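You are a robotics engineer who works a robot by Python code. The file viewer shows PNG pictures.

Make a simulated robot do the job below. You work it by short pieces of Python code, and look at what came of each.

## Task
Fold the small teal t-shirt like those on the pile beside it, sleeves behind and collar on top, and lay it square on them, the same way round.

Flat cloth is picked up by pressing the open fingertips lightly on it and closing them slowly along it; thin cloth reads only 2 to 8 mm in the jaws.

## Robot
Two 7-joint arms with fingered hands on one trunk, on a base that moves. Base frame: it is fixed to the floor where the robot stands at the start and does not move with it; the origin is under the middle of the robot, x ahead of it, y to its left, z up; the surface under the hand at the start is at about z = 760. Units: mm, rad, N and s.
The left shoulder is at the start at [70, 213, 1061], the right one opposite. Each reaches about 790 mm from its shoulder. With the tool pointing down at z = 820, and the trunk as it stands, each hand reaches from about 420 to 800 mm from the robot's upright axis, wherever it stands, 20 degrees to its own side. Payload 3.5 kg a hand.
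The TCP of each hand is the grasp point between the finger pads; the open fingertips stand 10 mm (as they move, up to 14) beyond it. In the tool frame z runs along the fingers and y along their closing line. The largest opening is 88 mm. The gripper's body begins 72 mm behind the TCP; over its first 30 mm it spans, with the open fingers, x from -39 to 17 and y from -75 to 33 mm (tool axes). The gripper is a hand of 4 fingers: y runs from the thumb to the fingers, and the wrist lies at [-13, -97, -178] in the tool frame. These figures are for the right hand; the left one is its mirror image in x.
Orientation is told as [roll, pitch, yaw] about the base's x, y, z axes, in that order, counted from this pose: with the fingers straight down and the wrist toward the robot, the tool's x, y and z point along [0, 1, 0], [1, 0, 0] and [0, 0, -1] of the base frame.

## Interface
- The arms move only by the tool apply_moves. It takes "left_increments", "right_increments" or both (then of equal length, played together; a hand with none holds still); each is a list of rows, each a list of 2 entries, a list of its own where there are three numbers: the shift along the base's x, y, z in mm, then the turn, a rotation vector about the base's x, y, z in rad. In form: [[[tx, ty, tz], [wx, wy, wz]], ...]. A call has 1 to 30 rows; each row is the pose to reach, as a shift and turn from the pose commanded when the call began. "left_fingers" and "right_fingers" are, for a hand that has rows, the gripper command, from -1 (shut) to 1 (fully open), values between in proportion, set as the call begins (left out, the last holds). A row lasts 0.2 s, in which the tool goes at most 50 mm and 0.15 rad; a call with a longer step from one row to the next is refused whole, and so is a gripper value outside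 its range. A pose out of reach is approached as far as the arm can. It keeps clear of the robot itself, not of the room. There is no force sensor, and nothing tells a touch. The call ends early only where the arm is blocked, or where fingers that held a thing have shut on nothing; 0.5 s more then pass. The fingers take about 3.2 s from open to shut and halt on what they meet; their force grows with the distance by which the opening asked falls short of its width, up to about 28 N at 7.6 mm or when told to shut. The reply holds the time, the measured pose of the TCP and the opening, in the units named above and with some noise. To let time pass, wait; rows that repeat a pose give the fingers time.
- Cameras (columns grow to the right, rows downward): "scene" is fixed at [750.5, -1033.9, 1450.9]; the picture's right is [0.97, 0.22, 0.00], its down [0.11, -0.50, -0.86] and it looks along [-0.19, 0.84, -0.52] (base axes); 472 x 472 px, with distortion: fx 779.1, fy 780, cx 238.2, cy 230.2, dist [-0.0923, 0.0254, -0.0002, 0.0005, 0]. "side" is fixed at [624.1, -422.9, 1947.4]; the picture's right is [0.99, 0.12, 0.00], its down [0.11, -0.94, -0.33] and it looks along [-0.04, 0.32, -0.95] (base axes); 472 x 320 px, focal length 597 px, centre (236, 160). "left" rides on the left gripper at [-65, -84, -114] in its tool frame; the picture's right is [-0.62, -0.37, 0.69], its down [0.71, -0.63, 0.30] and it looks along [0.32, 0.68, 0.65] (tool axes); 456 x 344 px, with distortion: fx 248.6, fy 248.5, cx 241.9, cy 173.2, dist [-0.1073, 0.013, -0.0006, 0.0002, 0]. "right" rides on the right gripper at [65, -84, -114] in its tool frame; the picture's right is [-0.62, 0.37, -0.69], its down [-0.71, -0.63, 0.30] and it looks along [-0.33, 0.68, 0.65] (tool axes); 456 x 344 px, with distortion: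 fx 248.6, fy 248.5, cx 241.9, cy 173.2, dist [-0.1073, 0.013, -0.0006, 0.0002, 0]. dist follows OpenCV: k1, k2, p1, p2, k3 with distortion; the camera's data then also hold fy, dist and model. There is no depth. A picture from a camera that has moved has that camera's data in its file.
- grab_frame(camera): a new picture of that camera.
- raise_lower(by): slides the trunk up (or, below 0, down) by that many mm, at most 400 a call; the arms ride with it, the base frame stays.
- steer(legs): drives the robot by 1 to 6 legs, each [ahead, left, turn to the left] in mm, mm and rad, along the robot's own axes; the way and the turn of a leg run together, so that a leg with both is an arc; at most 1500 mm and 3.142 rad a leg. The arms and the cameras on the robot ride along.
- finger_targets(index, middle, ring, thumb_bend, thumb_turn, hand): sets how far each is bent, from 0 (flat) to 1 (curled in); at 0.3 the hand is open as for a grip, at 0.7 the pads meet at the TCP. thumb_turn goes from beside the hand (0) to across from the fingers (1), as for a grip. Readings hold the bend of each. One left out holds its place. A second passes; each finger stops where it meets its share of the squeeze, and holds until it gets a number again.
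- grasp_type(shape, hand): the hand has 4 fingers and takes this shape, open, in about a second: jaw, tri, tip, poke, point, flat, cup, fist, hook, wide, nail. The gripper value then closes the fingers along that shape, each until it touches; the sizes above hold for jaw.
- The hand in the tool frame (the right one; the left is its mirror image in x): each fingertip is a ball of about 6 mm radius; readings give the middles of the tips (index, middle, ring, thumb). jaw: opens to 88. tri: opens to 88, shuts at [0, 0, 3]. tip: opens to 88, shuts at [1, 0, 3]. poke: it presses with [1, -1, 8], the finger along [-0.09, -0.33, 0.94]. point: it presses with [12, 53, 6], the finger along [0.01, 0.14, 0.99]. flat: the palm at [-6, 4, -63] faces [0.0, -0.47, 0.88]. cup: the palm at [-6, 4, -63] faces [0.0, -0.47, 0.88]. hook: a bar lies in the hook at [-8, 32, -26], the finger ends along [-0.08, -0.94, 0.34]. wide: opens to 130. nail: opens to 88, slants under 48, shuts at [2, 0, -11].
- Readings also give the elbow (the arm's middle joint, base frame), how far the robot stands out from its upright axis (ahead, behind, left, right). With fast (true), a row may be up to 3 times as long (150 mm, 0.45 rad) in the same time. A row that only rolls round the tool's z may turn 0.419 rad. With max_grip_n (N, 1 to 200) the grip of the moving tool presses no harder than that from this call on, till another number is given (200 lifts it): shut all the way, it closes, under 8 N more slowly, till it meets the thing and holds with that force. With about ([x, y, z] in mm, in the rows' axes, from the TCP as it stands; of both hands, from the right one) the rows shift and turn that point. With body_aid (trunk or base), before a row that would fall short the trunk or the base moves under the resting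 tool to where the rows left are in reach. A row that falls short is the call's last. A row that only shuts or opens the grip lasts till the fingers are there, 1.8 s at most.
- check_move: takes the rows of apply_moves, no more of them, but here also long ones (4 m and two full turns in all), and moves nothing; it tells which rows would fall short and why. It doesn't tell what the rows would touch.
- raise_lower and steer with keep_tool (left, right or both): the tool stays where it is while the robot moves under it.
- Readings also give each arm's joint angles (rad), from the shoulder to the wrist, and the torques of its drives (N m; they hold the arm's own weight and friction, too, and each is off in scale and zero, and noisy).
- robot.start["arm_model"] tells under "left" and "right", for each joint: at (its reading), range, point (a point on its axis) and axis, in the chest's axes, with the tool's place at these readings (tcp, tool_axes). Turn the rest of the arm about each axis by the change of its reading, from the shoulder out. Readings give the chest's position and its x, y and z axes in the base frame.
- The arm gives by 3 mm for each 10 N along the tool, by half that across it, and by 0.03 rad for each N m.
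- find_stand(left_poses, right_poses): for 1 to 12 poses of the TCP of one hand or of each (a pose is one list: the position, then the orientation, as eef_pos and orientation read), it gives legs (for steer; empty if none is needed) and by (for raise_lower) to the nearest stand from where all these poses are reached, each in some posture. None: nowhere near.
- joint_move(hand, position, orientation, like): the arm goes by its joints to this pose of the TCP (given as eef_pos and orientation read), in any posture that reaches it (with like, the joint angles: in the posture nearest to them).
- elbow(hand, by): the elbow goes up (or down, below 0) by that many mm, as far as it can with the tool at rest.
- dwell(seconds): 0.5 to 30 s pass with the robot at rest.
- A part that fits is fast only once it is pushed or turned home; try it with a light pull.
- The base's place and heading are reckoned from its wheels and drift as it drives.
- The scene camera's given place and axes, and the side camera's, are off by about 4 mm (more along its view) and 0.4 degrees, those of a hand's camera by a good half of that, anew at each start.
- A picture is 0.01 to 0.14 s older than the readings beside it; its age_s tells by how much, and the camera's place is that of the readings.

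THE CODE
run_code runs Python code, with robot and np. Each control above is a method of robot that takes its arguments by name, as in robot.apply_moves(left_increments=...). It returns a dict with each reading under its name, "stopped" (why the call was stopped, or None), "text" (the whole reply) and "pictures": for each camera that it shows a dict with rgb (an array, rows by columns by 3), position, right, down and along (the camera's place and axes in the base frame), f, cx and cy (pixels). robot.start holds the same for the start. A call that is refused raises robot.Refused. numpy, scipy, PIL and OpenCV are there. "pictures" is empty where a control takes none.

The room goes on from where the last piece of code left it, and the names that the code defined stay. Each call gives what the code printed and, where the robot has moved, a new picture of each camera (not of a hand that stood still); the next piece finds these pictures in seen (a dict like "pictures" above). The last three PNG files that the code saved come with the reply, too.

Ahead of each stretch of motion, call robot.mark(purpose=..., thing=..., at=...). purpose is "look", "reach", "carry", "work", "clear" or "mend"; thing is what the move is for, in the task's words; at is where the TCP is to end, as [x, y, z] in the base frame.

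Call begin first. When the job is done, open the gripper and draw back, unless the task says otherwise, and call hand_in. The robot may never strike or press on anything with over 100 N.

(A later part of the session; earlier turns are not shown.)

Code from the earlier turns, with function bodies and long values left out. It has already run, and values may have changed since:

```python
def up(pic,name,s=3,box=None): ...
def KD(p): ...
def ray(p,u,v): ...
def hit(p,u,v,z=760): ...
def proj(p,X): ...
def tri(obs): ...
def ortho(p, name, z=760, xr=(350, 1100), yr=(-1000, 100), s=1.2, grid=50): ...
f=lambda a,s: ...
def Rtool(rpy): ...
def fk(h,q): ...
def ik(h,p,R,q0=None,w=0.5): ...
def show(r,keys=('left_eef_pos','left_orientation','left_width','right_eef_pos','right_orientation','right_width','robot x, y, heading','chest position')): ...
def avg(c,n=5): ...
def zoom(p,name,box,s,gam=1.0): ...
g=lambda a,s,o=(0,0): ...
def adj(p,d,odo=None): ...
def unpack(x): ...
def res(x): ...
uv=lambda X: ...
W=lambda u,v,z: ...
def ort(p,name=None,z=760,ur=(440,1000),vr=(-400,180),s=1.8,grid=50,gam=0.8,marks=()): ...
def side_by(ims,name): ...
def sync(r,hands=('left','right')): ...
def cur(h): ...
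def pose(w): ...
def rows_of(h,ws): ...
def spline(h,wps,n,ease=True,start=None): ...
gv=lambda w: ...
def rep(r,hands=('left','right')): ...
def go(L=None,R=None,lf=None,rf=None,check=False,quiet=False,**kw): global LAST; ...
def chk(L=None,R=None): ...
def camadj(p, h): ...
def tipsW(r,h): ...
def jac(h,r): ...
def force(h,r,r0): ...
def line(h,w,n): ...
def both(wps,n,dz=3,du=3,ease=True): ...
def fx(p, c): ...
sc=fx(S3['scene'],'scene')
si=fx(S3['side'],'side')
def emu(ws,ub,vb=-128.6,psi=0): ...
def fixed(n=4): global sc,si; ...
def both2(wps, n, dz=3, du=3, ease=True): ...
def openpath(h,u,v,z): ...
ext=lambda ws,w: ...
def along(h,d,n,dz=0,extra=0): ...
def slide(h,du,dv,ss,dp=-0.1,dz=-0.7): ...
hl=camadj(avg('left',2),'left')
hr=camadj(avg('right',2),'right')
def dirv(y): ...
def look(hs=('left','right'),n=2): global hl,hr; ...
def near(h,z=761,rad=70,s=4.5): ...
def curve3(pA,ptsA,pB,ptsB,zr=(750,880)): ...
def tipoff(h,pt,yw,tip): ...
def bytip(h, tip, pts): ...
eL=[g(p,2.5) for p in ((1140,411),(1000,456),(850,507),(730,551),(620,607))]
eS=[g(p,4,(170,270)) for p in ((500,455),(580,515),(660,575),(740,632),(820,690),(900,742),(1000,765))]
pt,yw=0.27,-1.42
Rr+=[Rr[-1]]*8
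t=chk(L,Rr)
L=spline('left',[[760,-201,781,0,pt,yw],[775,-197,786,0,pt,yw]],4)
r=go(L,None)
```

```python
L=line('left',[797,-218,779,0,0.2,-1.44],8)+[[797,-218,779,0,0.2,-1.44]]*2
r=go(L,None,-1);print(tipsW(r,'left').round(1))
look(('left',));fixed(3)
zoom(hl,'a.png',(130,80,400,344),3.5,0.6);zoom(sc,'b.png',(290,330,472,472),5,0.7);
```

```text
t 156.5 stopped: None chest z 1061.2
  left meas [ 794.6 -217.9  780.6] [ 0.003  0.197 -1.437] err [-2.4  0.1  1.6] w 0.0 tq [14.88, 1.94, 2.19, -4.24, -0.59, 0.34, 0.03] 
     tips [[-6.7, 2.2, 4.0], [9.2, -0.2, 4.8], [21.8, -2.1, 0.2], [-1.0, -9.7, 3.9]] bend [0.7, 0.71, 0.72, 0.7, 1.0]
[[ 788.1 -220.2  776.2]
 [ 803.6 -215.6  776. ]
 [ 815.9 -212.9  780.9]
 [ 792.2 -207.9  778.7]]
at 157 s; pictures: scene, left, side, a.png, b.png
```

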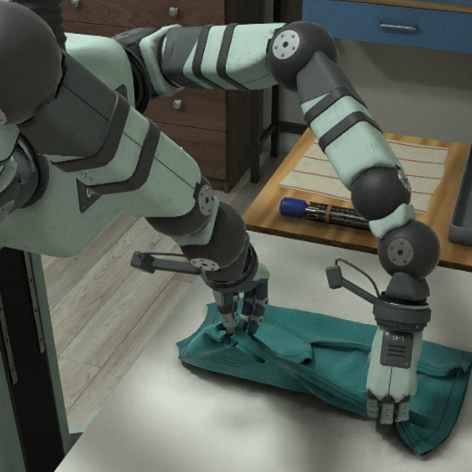

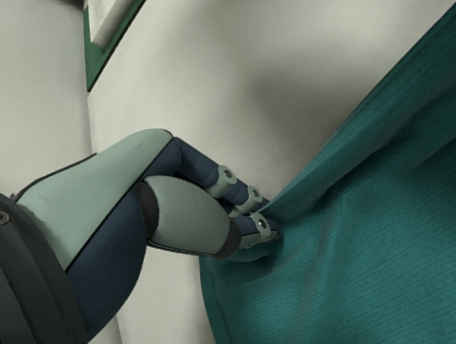

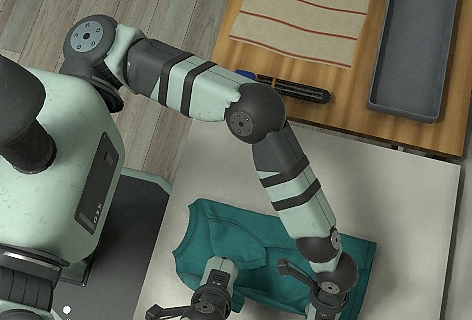

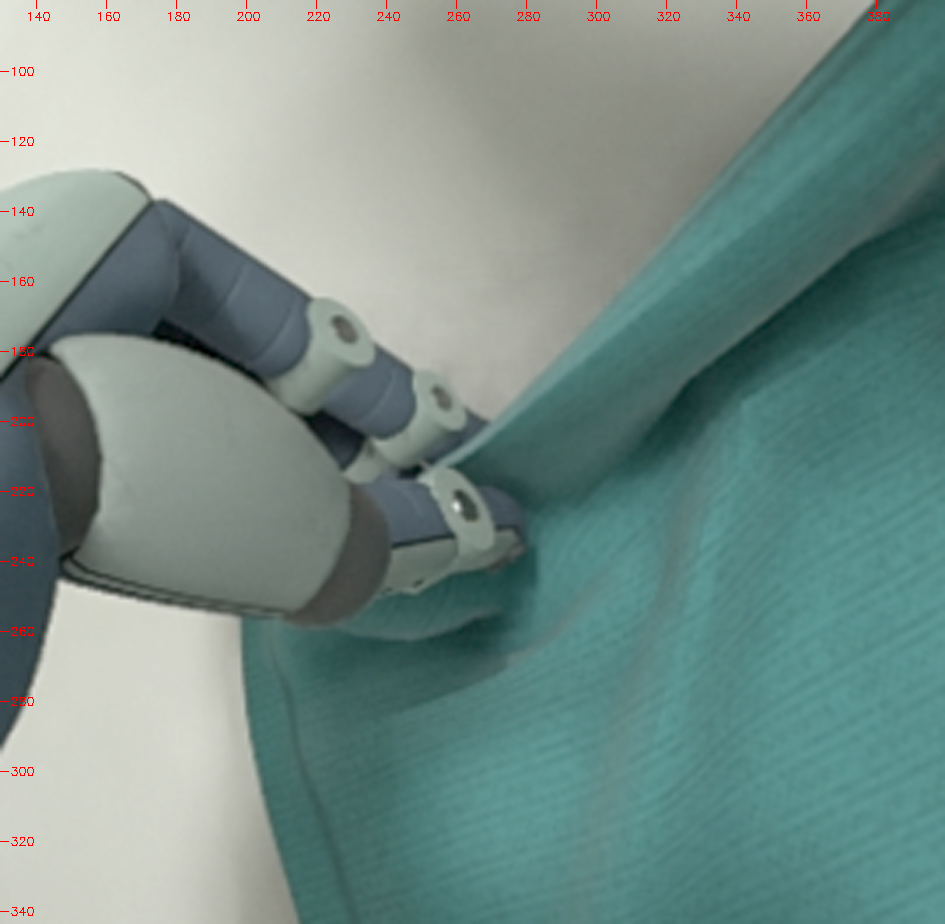

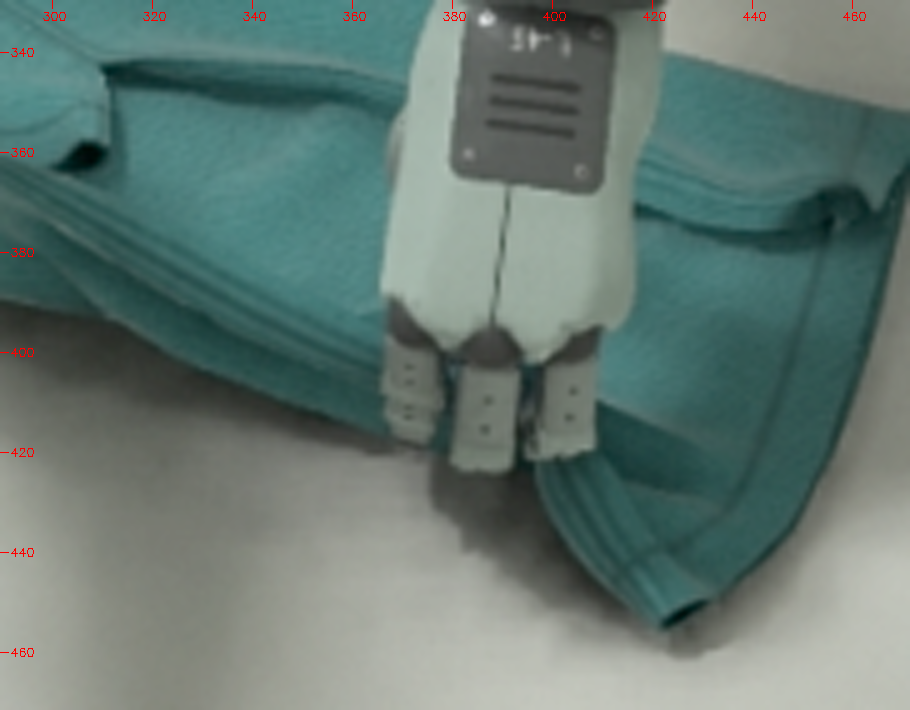

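```python
robot.mark(purpose='work',thing='right side of the teal t-shirt (fold it in)',at=W(824,-176,784).round().tolist())
n=13
L=spline('left',[[806,-222,801,0,0.12,-1.46],[816,-206,818,0,0,-1.48],[823,-187,810,0,-0.15,-1.5],[825,-178,793,0,-0.25,-1.52]],n)
Rr=spline('right',[[608,-208,852,0,0.07,1.54],[609,-200,847,0,0.1,1.55],[609,-181,828,0,0.2,1.57],[609,-168,798,0,0.3,1.58]],n)
t=chk(L,Rr);print(t)
if 'every row' in t:
    r=go(L,Rr)
    look();fixed(3)
    side_by([ort(si,z=766,ur=(480,920),vr=(-260,0),s=2.1,grid=20),ort(sc,z=763,ur=(480,920),vr=(-280,-20),s=2.1,grid=20)],'a.png')
    zoom(sc,'b.png',(170,270,472,472),4,0.7);side_by([zoom(hl,None,(100,0,456,344),1.9,0.7),zoom(hr,None,(0,0,356,344),1.9,0.7)],'c.png')
```

```text
every row is in reach
t 159.7 stopped: None chest z 1060.4
  left meas [ 821.8 -176.3  793.4] [-0.002 -0.254 -1.521] err [-3.2  1.7  0.4] w 0.0 tq [17.85, 1.71, 4.51, -4.13, -1.35, 0.79, -0.11] 
     tips [[-5.2, 3.9, 4.2], [8.5, -1.8, 3.7], [21.8, -2.1, 0.2], [-2.3, -7.8, 2.9]] bend [0.68, 0.72, 0.72, 0.71, 1.0]
  right meas [ 607.2 -167.3  799.1] [0.001 0.299 1.58 ] err [-1.8  0.7  1.1] w 0.0 tq [10.56, 1.04, 2.67, -0.7, -0.58, -0.49, 0.11] 
     tips [[5.5, -2.6, 1.9], [-8.6, -1.4, 3.9], [-23.8, -2.1, 0.7], [-1.6, -9.9, 3.1]] bend [0.72, 0.72, 0.72, 0.68, 1.0]
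at 160 s; pictures: scene, right, left, side, a.png, b.png, c.png
```

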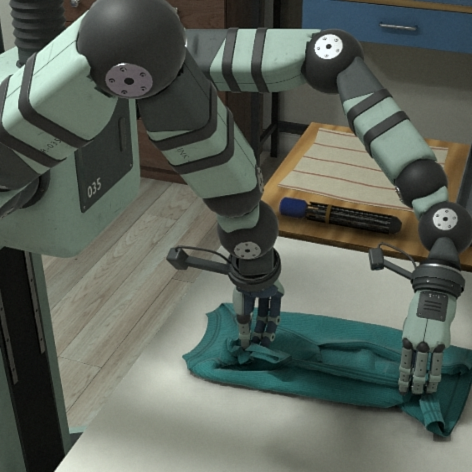

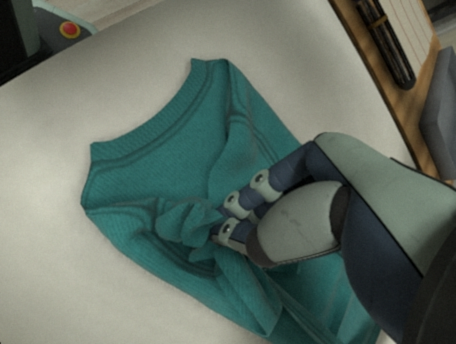

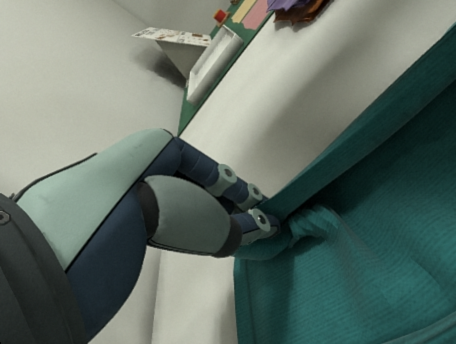

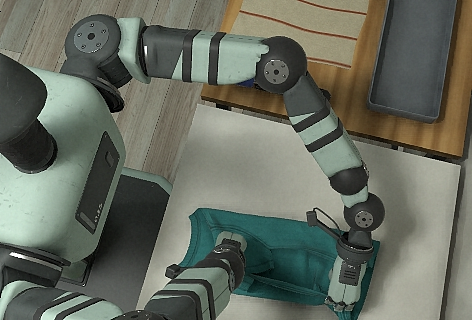

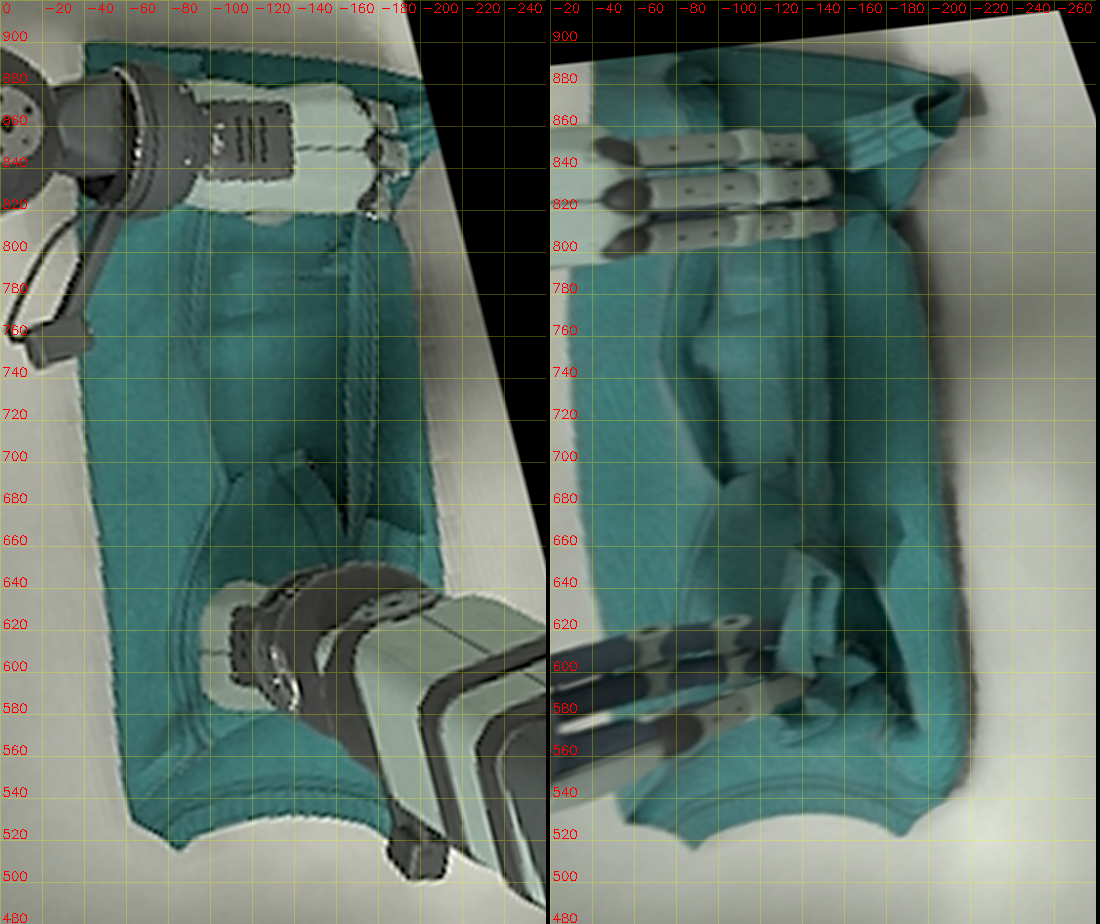

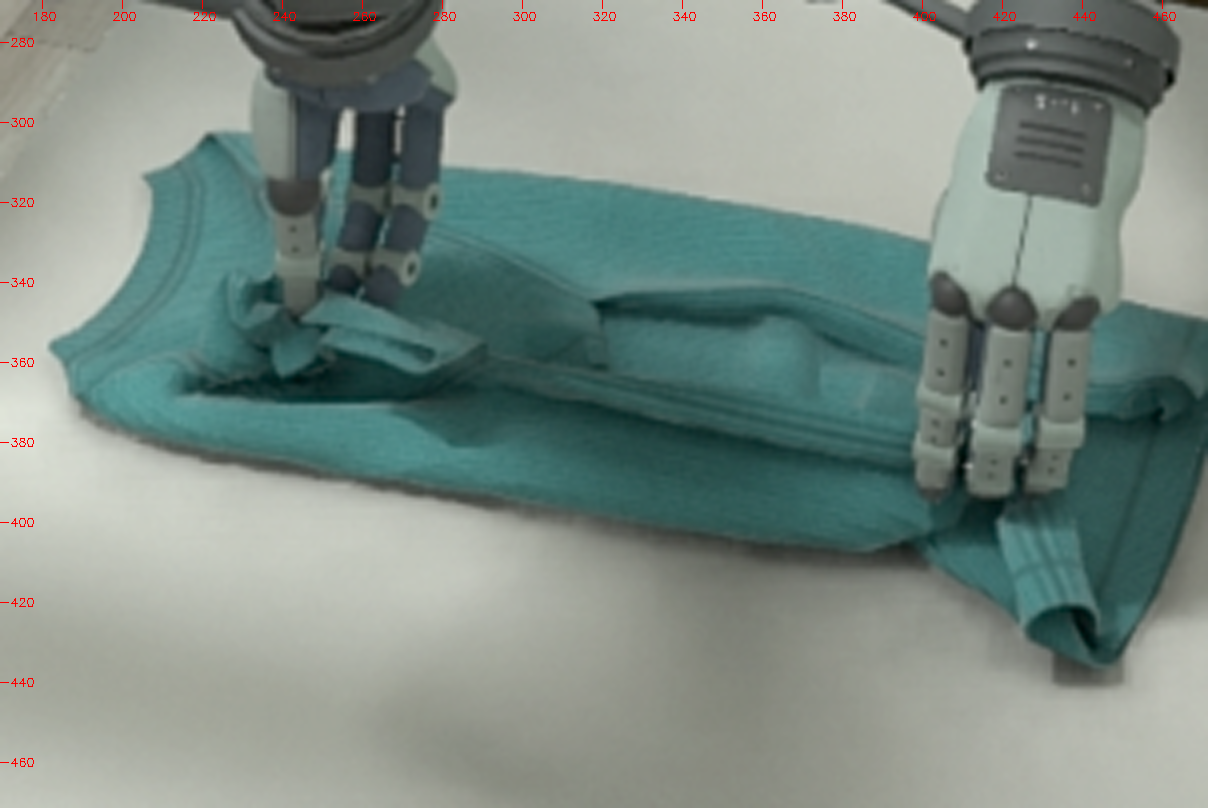

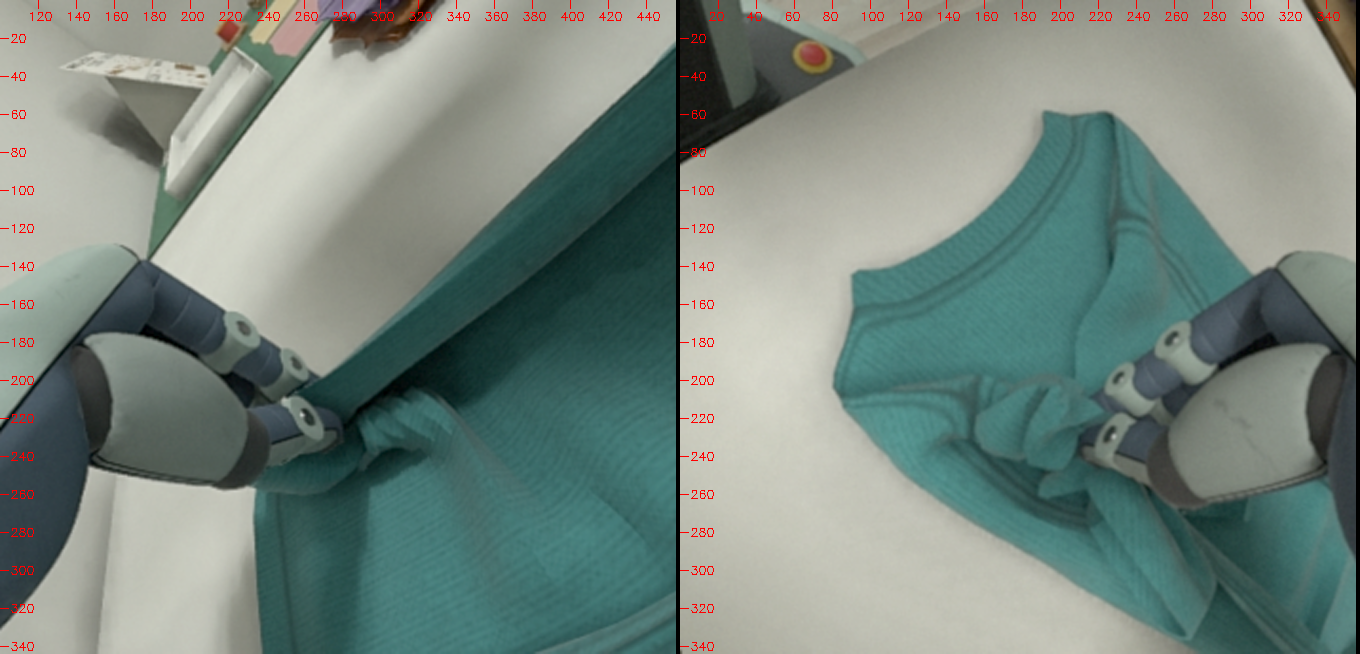

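```python
r=go(spline('left',[[822,-177,787,0,-0.25,-1.5]],3),spline('right',[[613,-167,789,0,0.3,1.62]],3),quiet=True)
Rr=[[613+d*0.05,-167-d*0.55,789+z,0,0.3-d*0.008,1.62+d*0.0005] for d,z in ((0,0),(3,1),(8,3),(14,6),(22,11),(32,17),(44,22),(55,25),(62,26))]
r=go(None,Rr,None,gv(60));print(tipsW(r,'right').round(1))
look();fixed(3)
side_by([ort(si,z=768,ur=(480,780),vr=(-260,-20),s=2.6,grid=20),ort(hr,z=775,ur=(480,780),vr=(-260,-20),s=2.6,grid=20)],'a.png')
zoom(sc,'b.png',(170,270,380,420),5.5,0.7);zoom(hr,'c.png',(20,60,340,344),3.4,0.7);
```

```text
t 163.8 stopped: None chest z 1061.1
  right meas [ 613.9 -200.9  816.8] [-0.    -0.201  1.651] err [-2.2  0.2  1.8] w 59.4 tq [10.29, -2.6, 3.47, -1.06, -0.92, -0.25, 0.03] 
     tips [[5.8, 35.4, 2.7], [-9.4, 36.0, 3.0], [-22.4, 36.9, -0.2], [-0.1, -36.8, 1.9]] bend [0.43, 0.42, 0.43, 0.43, 0.99]
[[ 605.3 -166.3  821.2]
 [ 620.4 -164.4  821. ]
 [ 633.3 -163.2  824.4]
 [ 616.8 -236.5  807.6]]
at 164 s; pictures: scene, right, left, side, a.png, b.png, c.png
```

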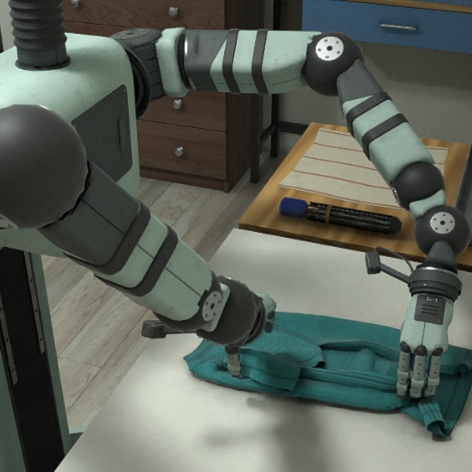

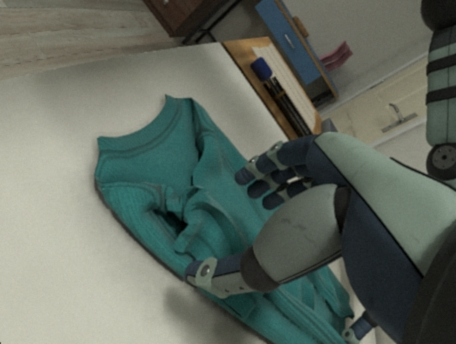

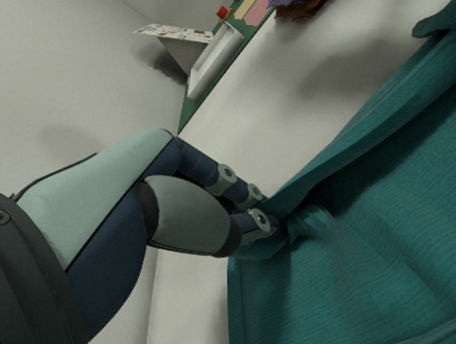

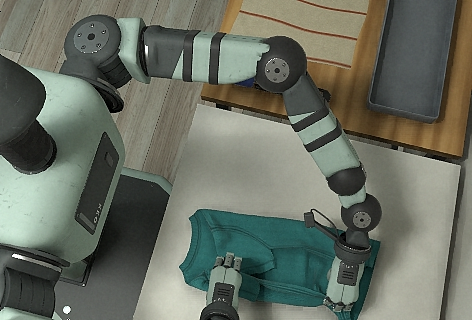

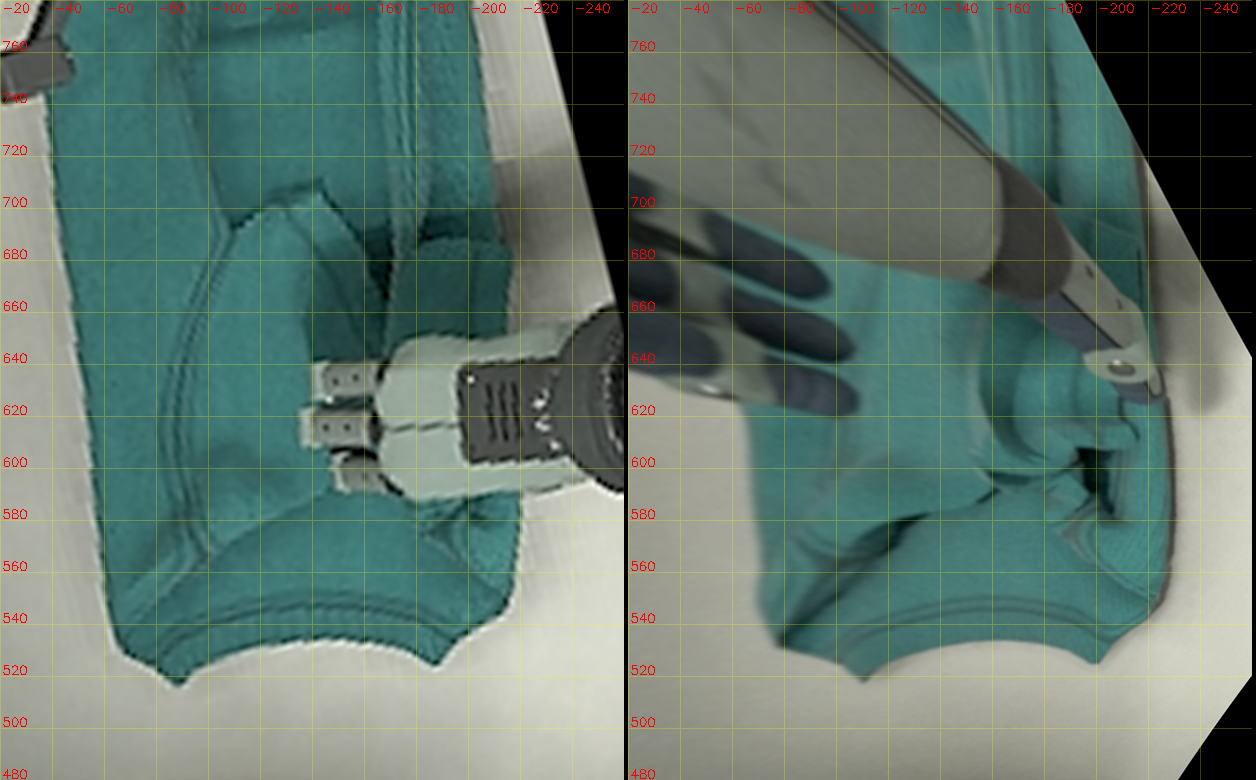

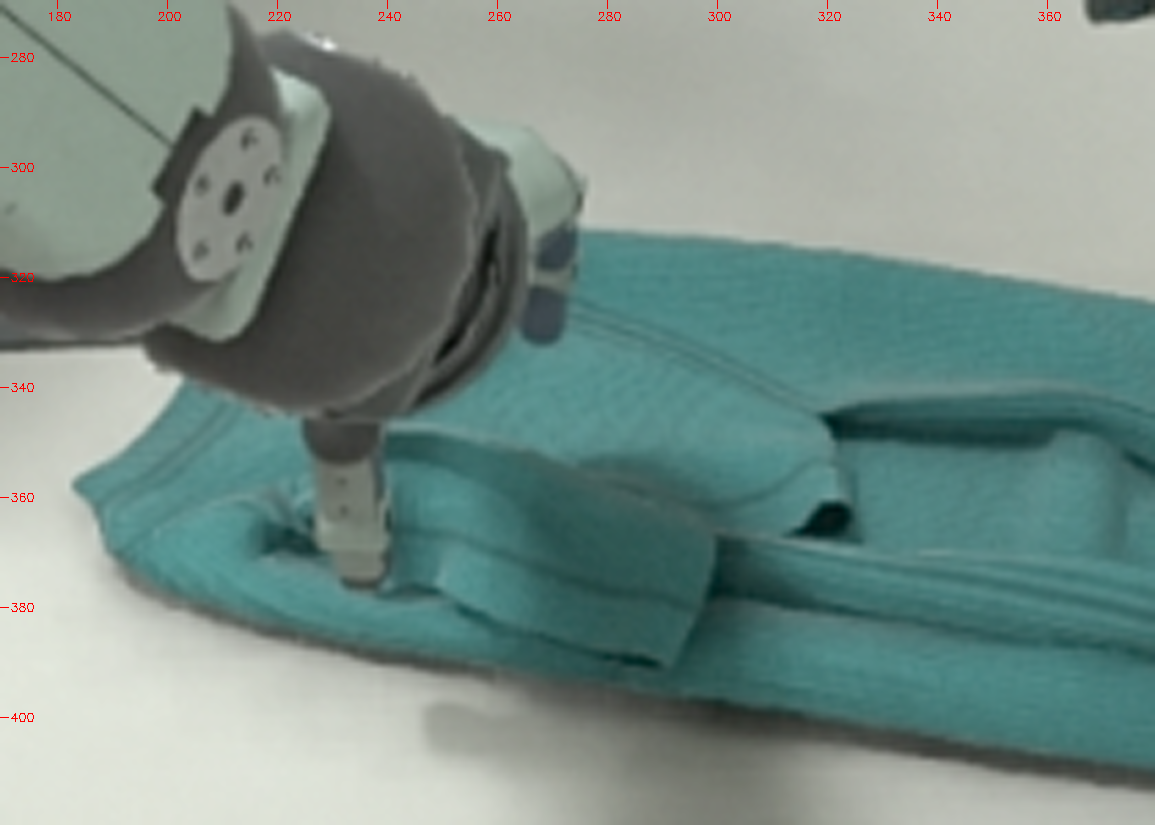

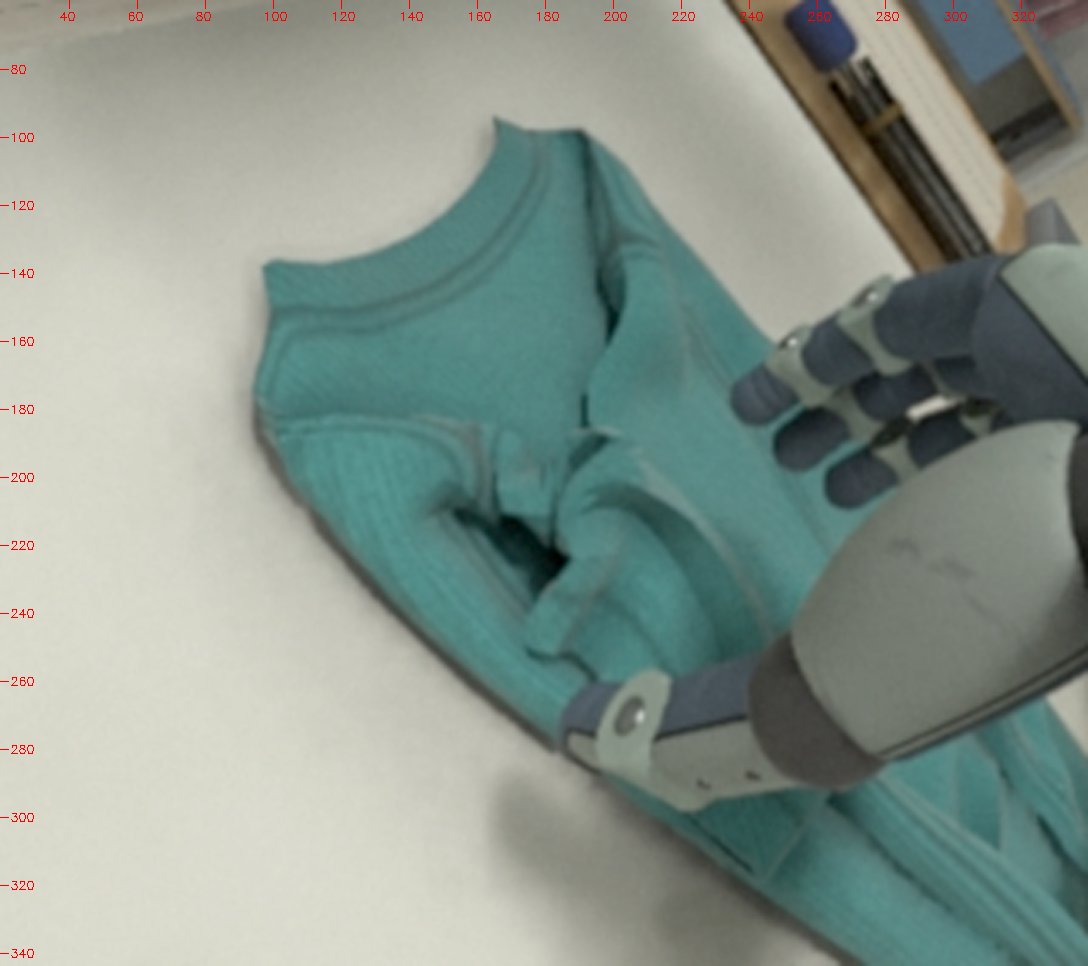

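```python
X_,e=tri([(sc,*g((668,665),5.5,(170,270))),(hr,*g((765,878),3.4,(20,60)))]);print('far cuff corner',uv(X_).round(1),e)
eH=[g(p,3.4,(20,60)) for p in ((525,648),(560,657),(600,690),(680,805),(765,878))]
eS=[g(p,5.5,(170,270)) for p in ((440,590),(480,618),(540,638),(600,655),(665,665))]
print(curve3(sc,eS,hr,eH).round(1))
```

```text
far cuff corner [ 685.3 -217.6  778.2] [array([ 0. , -0.2]), array([-0.3,  0.2])]
[[ 630.5 -219.   785.     0.1]
 [ 634.4 -201.6  763.     0.2]
 [ 652.6 -211.8  771.     0. ]
 [ 668.2 -215.1  773.5    0.1]
 [ 684.1 -216.4  776.5    0.2]]
at 164 s; pictures: none, as the robot has not moved
```

```python
thR=[0,-37,2]
wp=bytip('right',thR,[[630,-240,791,-0.3,1.65],[632,-226,784.5,-0.3,1.65],[630,-190,785.5,-0.3,1.65],[625,-140,789,-0.3,1.65]])
wp2=bytip('right',thR,[[608,-75,791,-0.3,1.65]])
Rr=spline('right',wp,13)
t=chk(None,list(Rr)+wp2);print(t)
if 'every row' in t:
    robot.mark(purpose='work',thing='right sleeve of the teal t-shirt (smooth it flat)',at=W(*wp2[0][:3]).round().tolist())
    r=go(None,Rr);print(tipsW(r,'right').round(1))
    look();fixed(3)
    zoom(sc,'b.png',(170,270,380,420),5.5,0.7);zoom(hr,'c.png',(0,60,340,344),3.2,0.7);ort(si,'a.png',z=768,ur=(480,920),vr=(-260,0),s=2.1,grid=20)
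```

```text
every row is in reach
t 166.8 stopped: None chest z 1061.0
  right meas [ 619.8 -104.7  803.1] [ 0.002 -0.305  1.652] err [-2.5  0.6  1.3] w 59.4 tq [12.28, -0.2, 3.99, -0.3, -1.13, -0.08, -0.01] 
     tips [[5.8, 35.4, 2.7], [-9.4, 36.0, 3.0], [-22.4, 36.9, -0.2], [-0.1, -36.8, 1.9]] bend [0.43, 0.42, 0.43, 0.43, 0.99]
[[ 611.2  -70.7  811.2]
 [ 626.3  -68.8  811. ]
 [ 639.3  -67.9  814.3]
 [ 622.7 -139.1  790.2]]
at 167 s; pictures: scene, right, side, b.png, c.png, a.png
```

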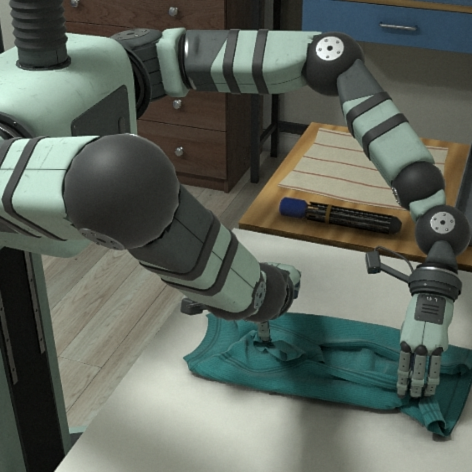

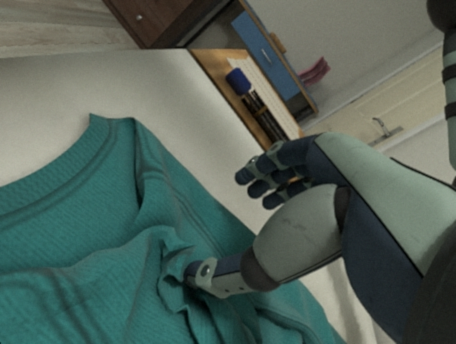

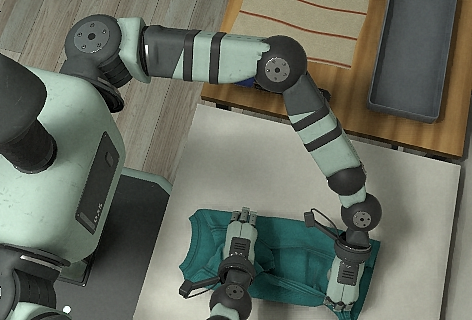

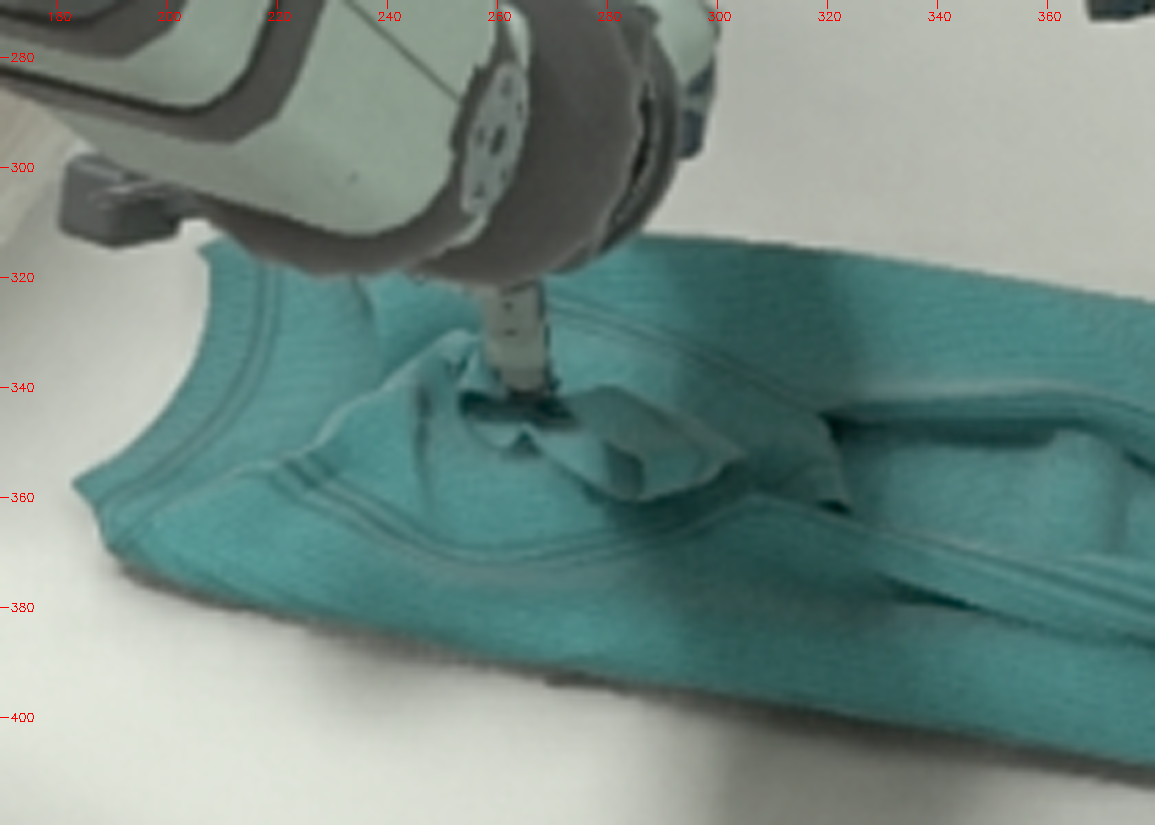

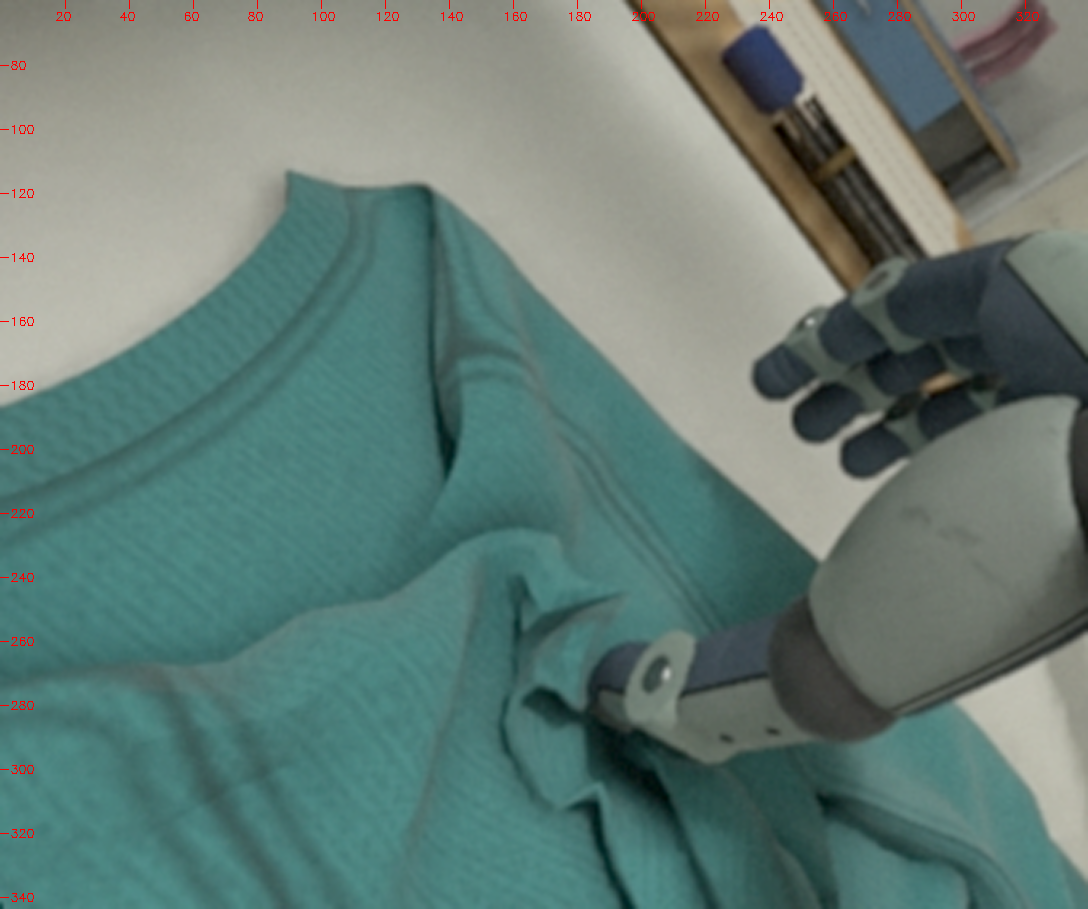

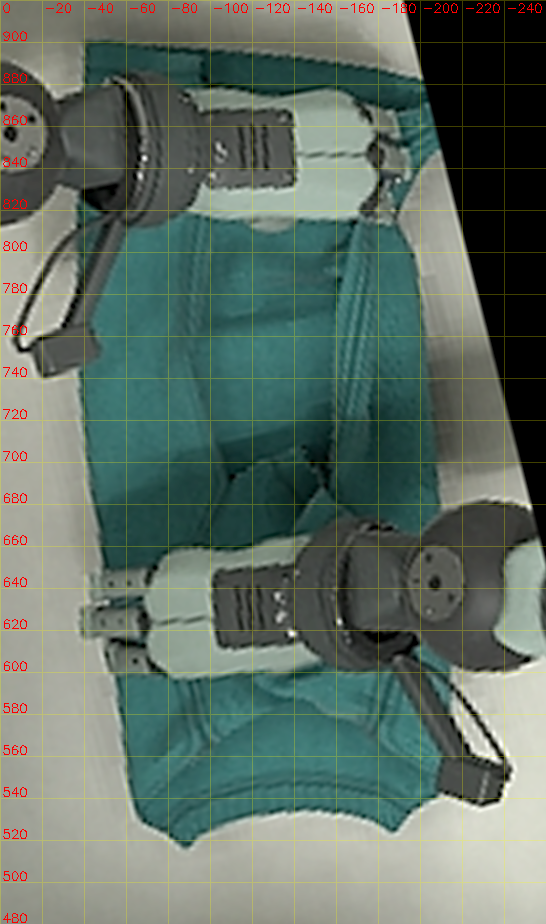

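```python
wp=bytip('right',thR,[[624,-120,785,-0.3,1.65],[619,-95,784,-0.3,1.65],[612,-68,786,-0.3,1.65],[610,-62,806,-0.25,1.63]])+[[590,-120,870,0,-0.05,1.5],[560,-260,875,0,0,1.4]]
Rr=spline('right',wp,18)
t=chk(None,Rr);print(t)
if 'every row' in t:
    r=go(None,Rr)
    look();fixed(3)
    zoom(sc,'b.png',(170,270,472,472),4,0.7);up(hr,'c.png',2.5);ort(si,'a.png',z=768,ur=(480,920),vr=(-260,0),s=2.1,grid=20)
```

```text
right hand would fall short: row 15, 16, 17, 18 (row 15: joint 4 at its end (1 is at the shoulder); short by 18.0 mm and 0.017 rad; the last pose is in reach with the trunk moved by -100.0 mm; with body_aid the robot looks for a place from which the rows are in reach)
at 167 s; pictures: scene, side
```

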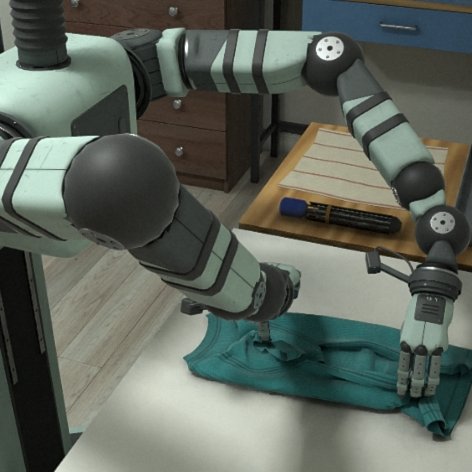

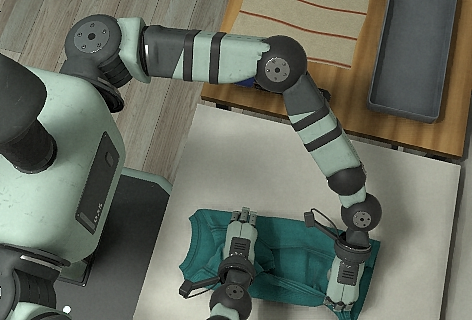

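```python
wp=bytip('right',thR,[[624,-120,785,-0.3,1.65],[619,-95,784,-0.3,1.65],[612,-68,786,-0.3,1.65],[610,-62,806,-0.25,1.63]])+[[612,-110,850,0,-0.05,1.55],[630,-250,850,0,0,1.45]]
Rr=spline('right',wp,18)
t=chk(None,Rr);print(t)
if 'every row' in t:
    r=go(None,Rr)
    look();fixed(3)
    zoom(sc,'b.png',(170,270,472,472),4,0.7);up(hr,'c.png',2.5);ort(si,'a.png',z=768,ur=(480,920),vr=(-260,0),s=2.1,grid=20)
```

```text
every row is in reach
t 170.8 stopped: None chest z 1060.6
  right meas [ 627.6 -250.2  851.4] [ 0.    -0.004  1.448] err [-2.4 -0.2  1.4] w 59.4 tq [9.38, -3.77, 3.59, -2.1, -0.79, -0.14, 0.02] 
     tips [[5.8, 35.4, 2.7], [-9.4, 36.0, 3.0], [-22.4, 36.9, -0.2], [-0.1, -36.8, 1.9]] bend [0.43, 0.42, 0.43, 0.43, 0.99]
at 171 s; pictures: scene, right, side, b.png, c.png, a.png
```

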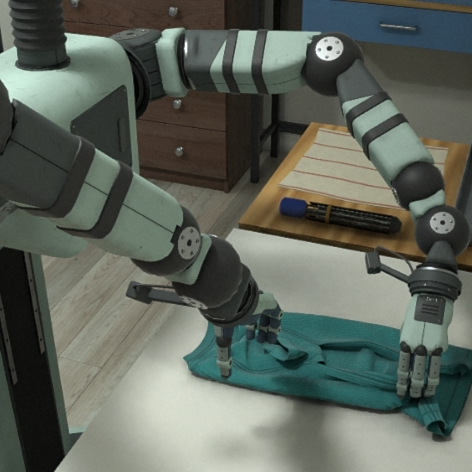

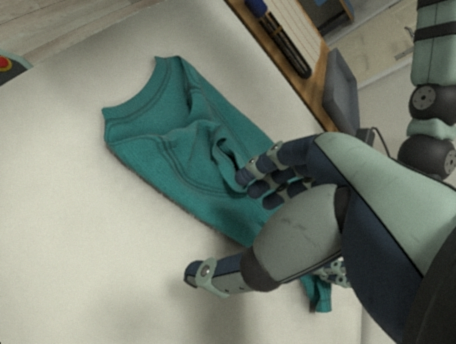

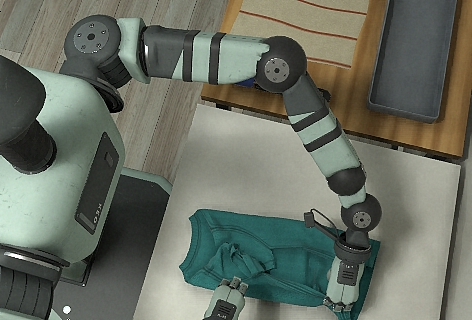

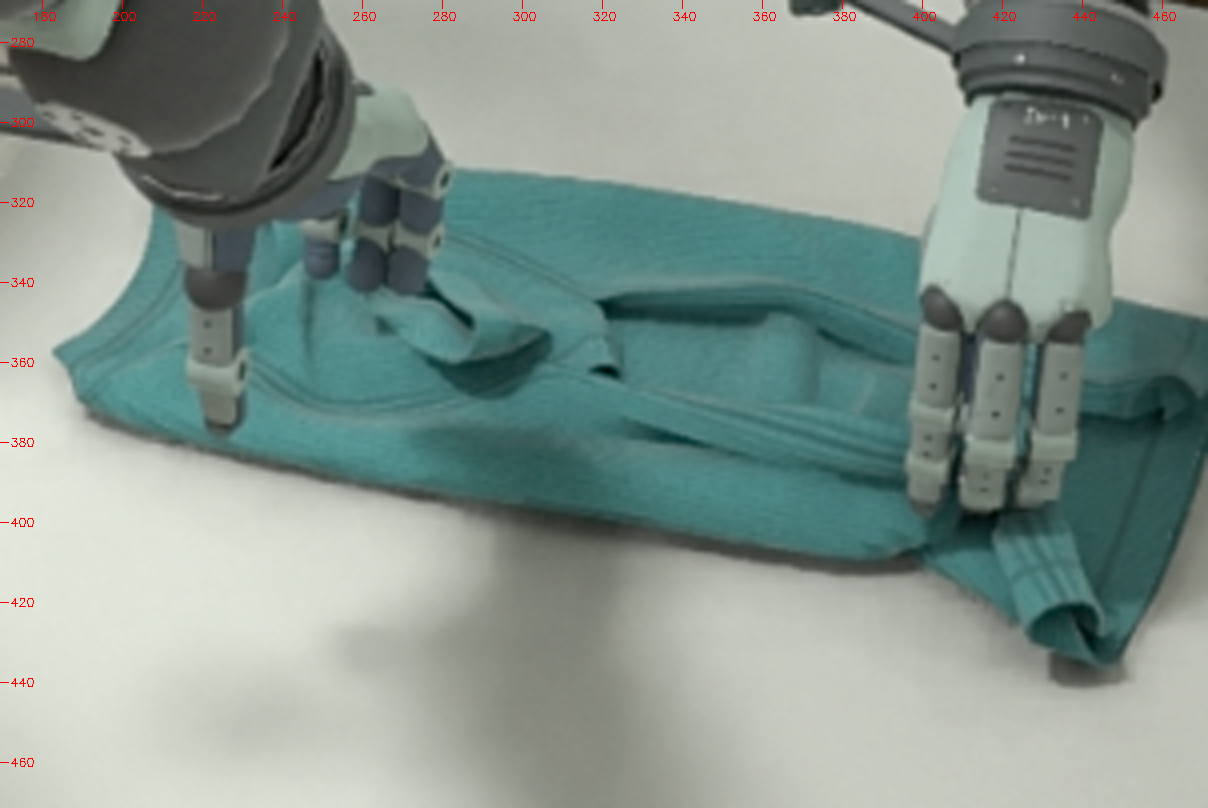

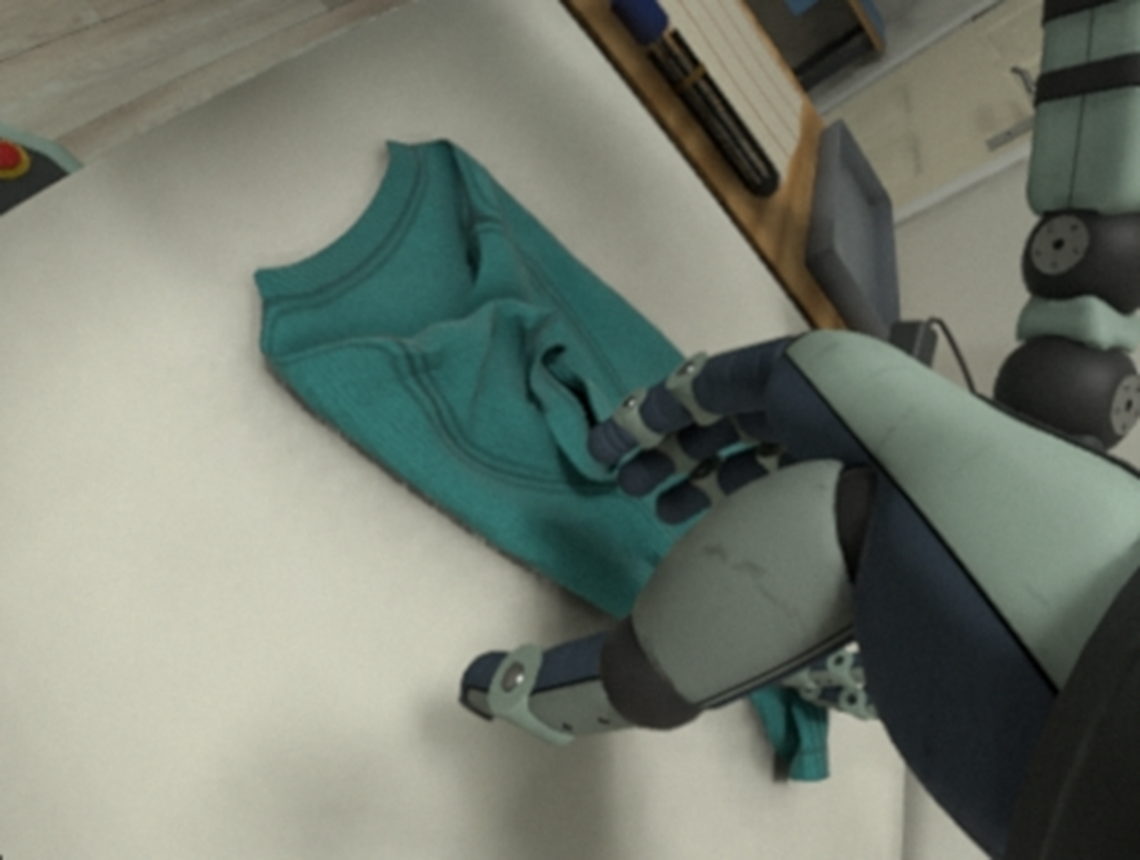

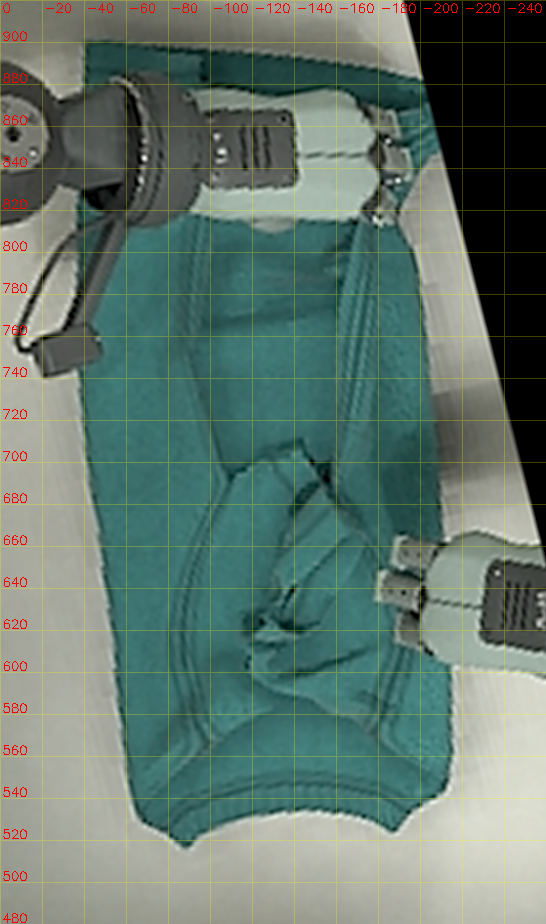

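```python
fixed(8);look(('right',),6)
side_by([zoom(sc,None,(220,305,330,385),6,0.6),zoom(hr,None,(165,105,275,215),5.5,0.6)],'a.png')
zoom(si,'b.png',(200,225,300,300),10,0.6)
side_by([zoom(sc,None,(380,370,472,450),7,0.6),zoom(hr,None,(280,245,360,325),7,0.6)],'c.png')
```

```text
at 171 s; pictures: a.png, b.png, c.png
```

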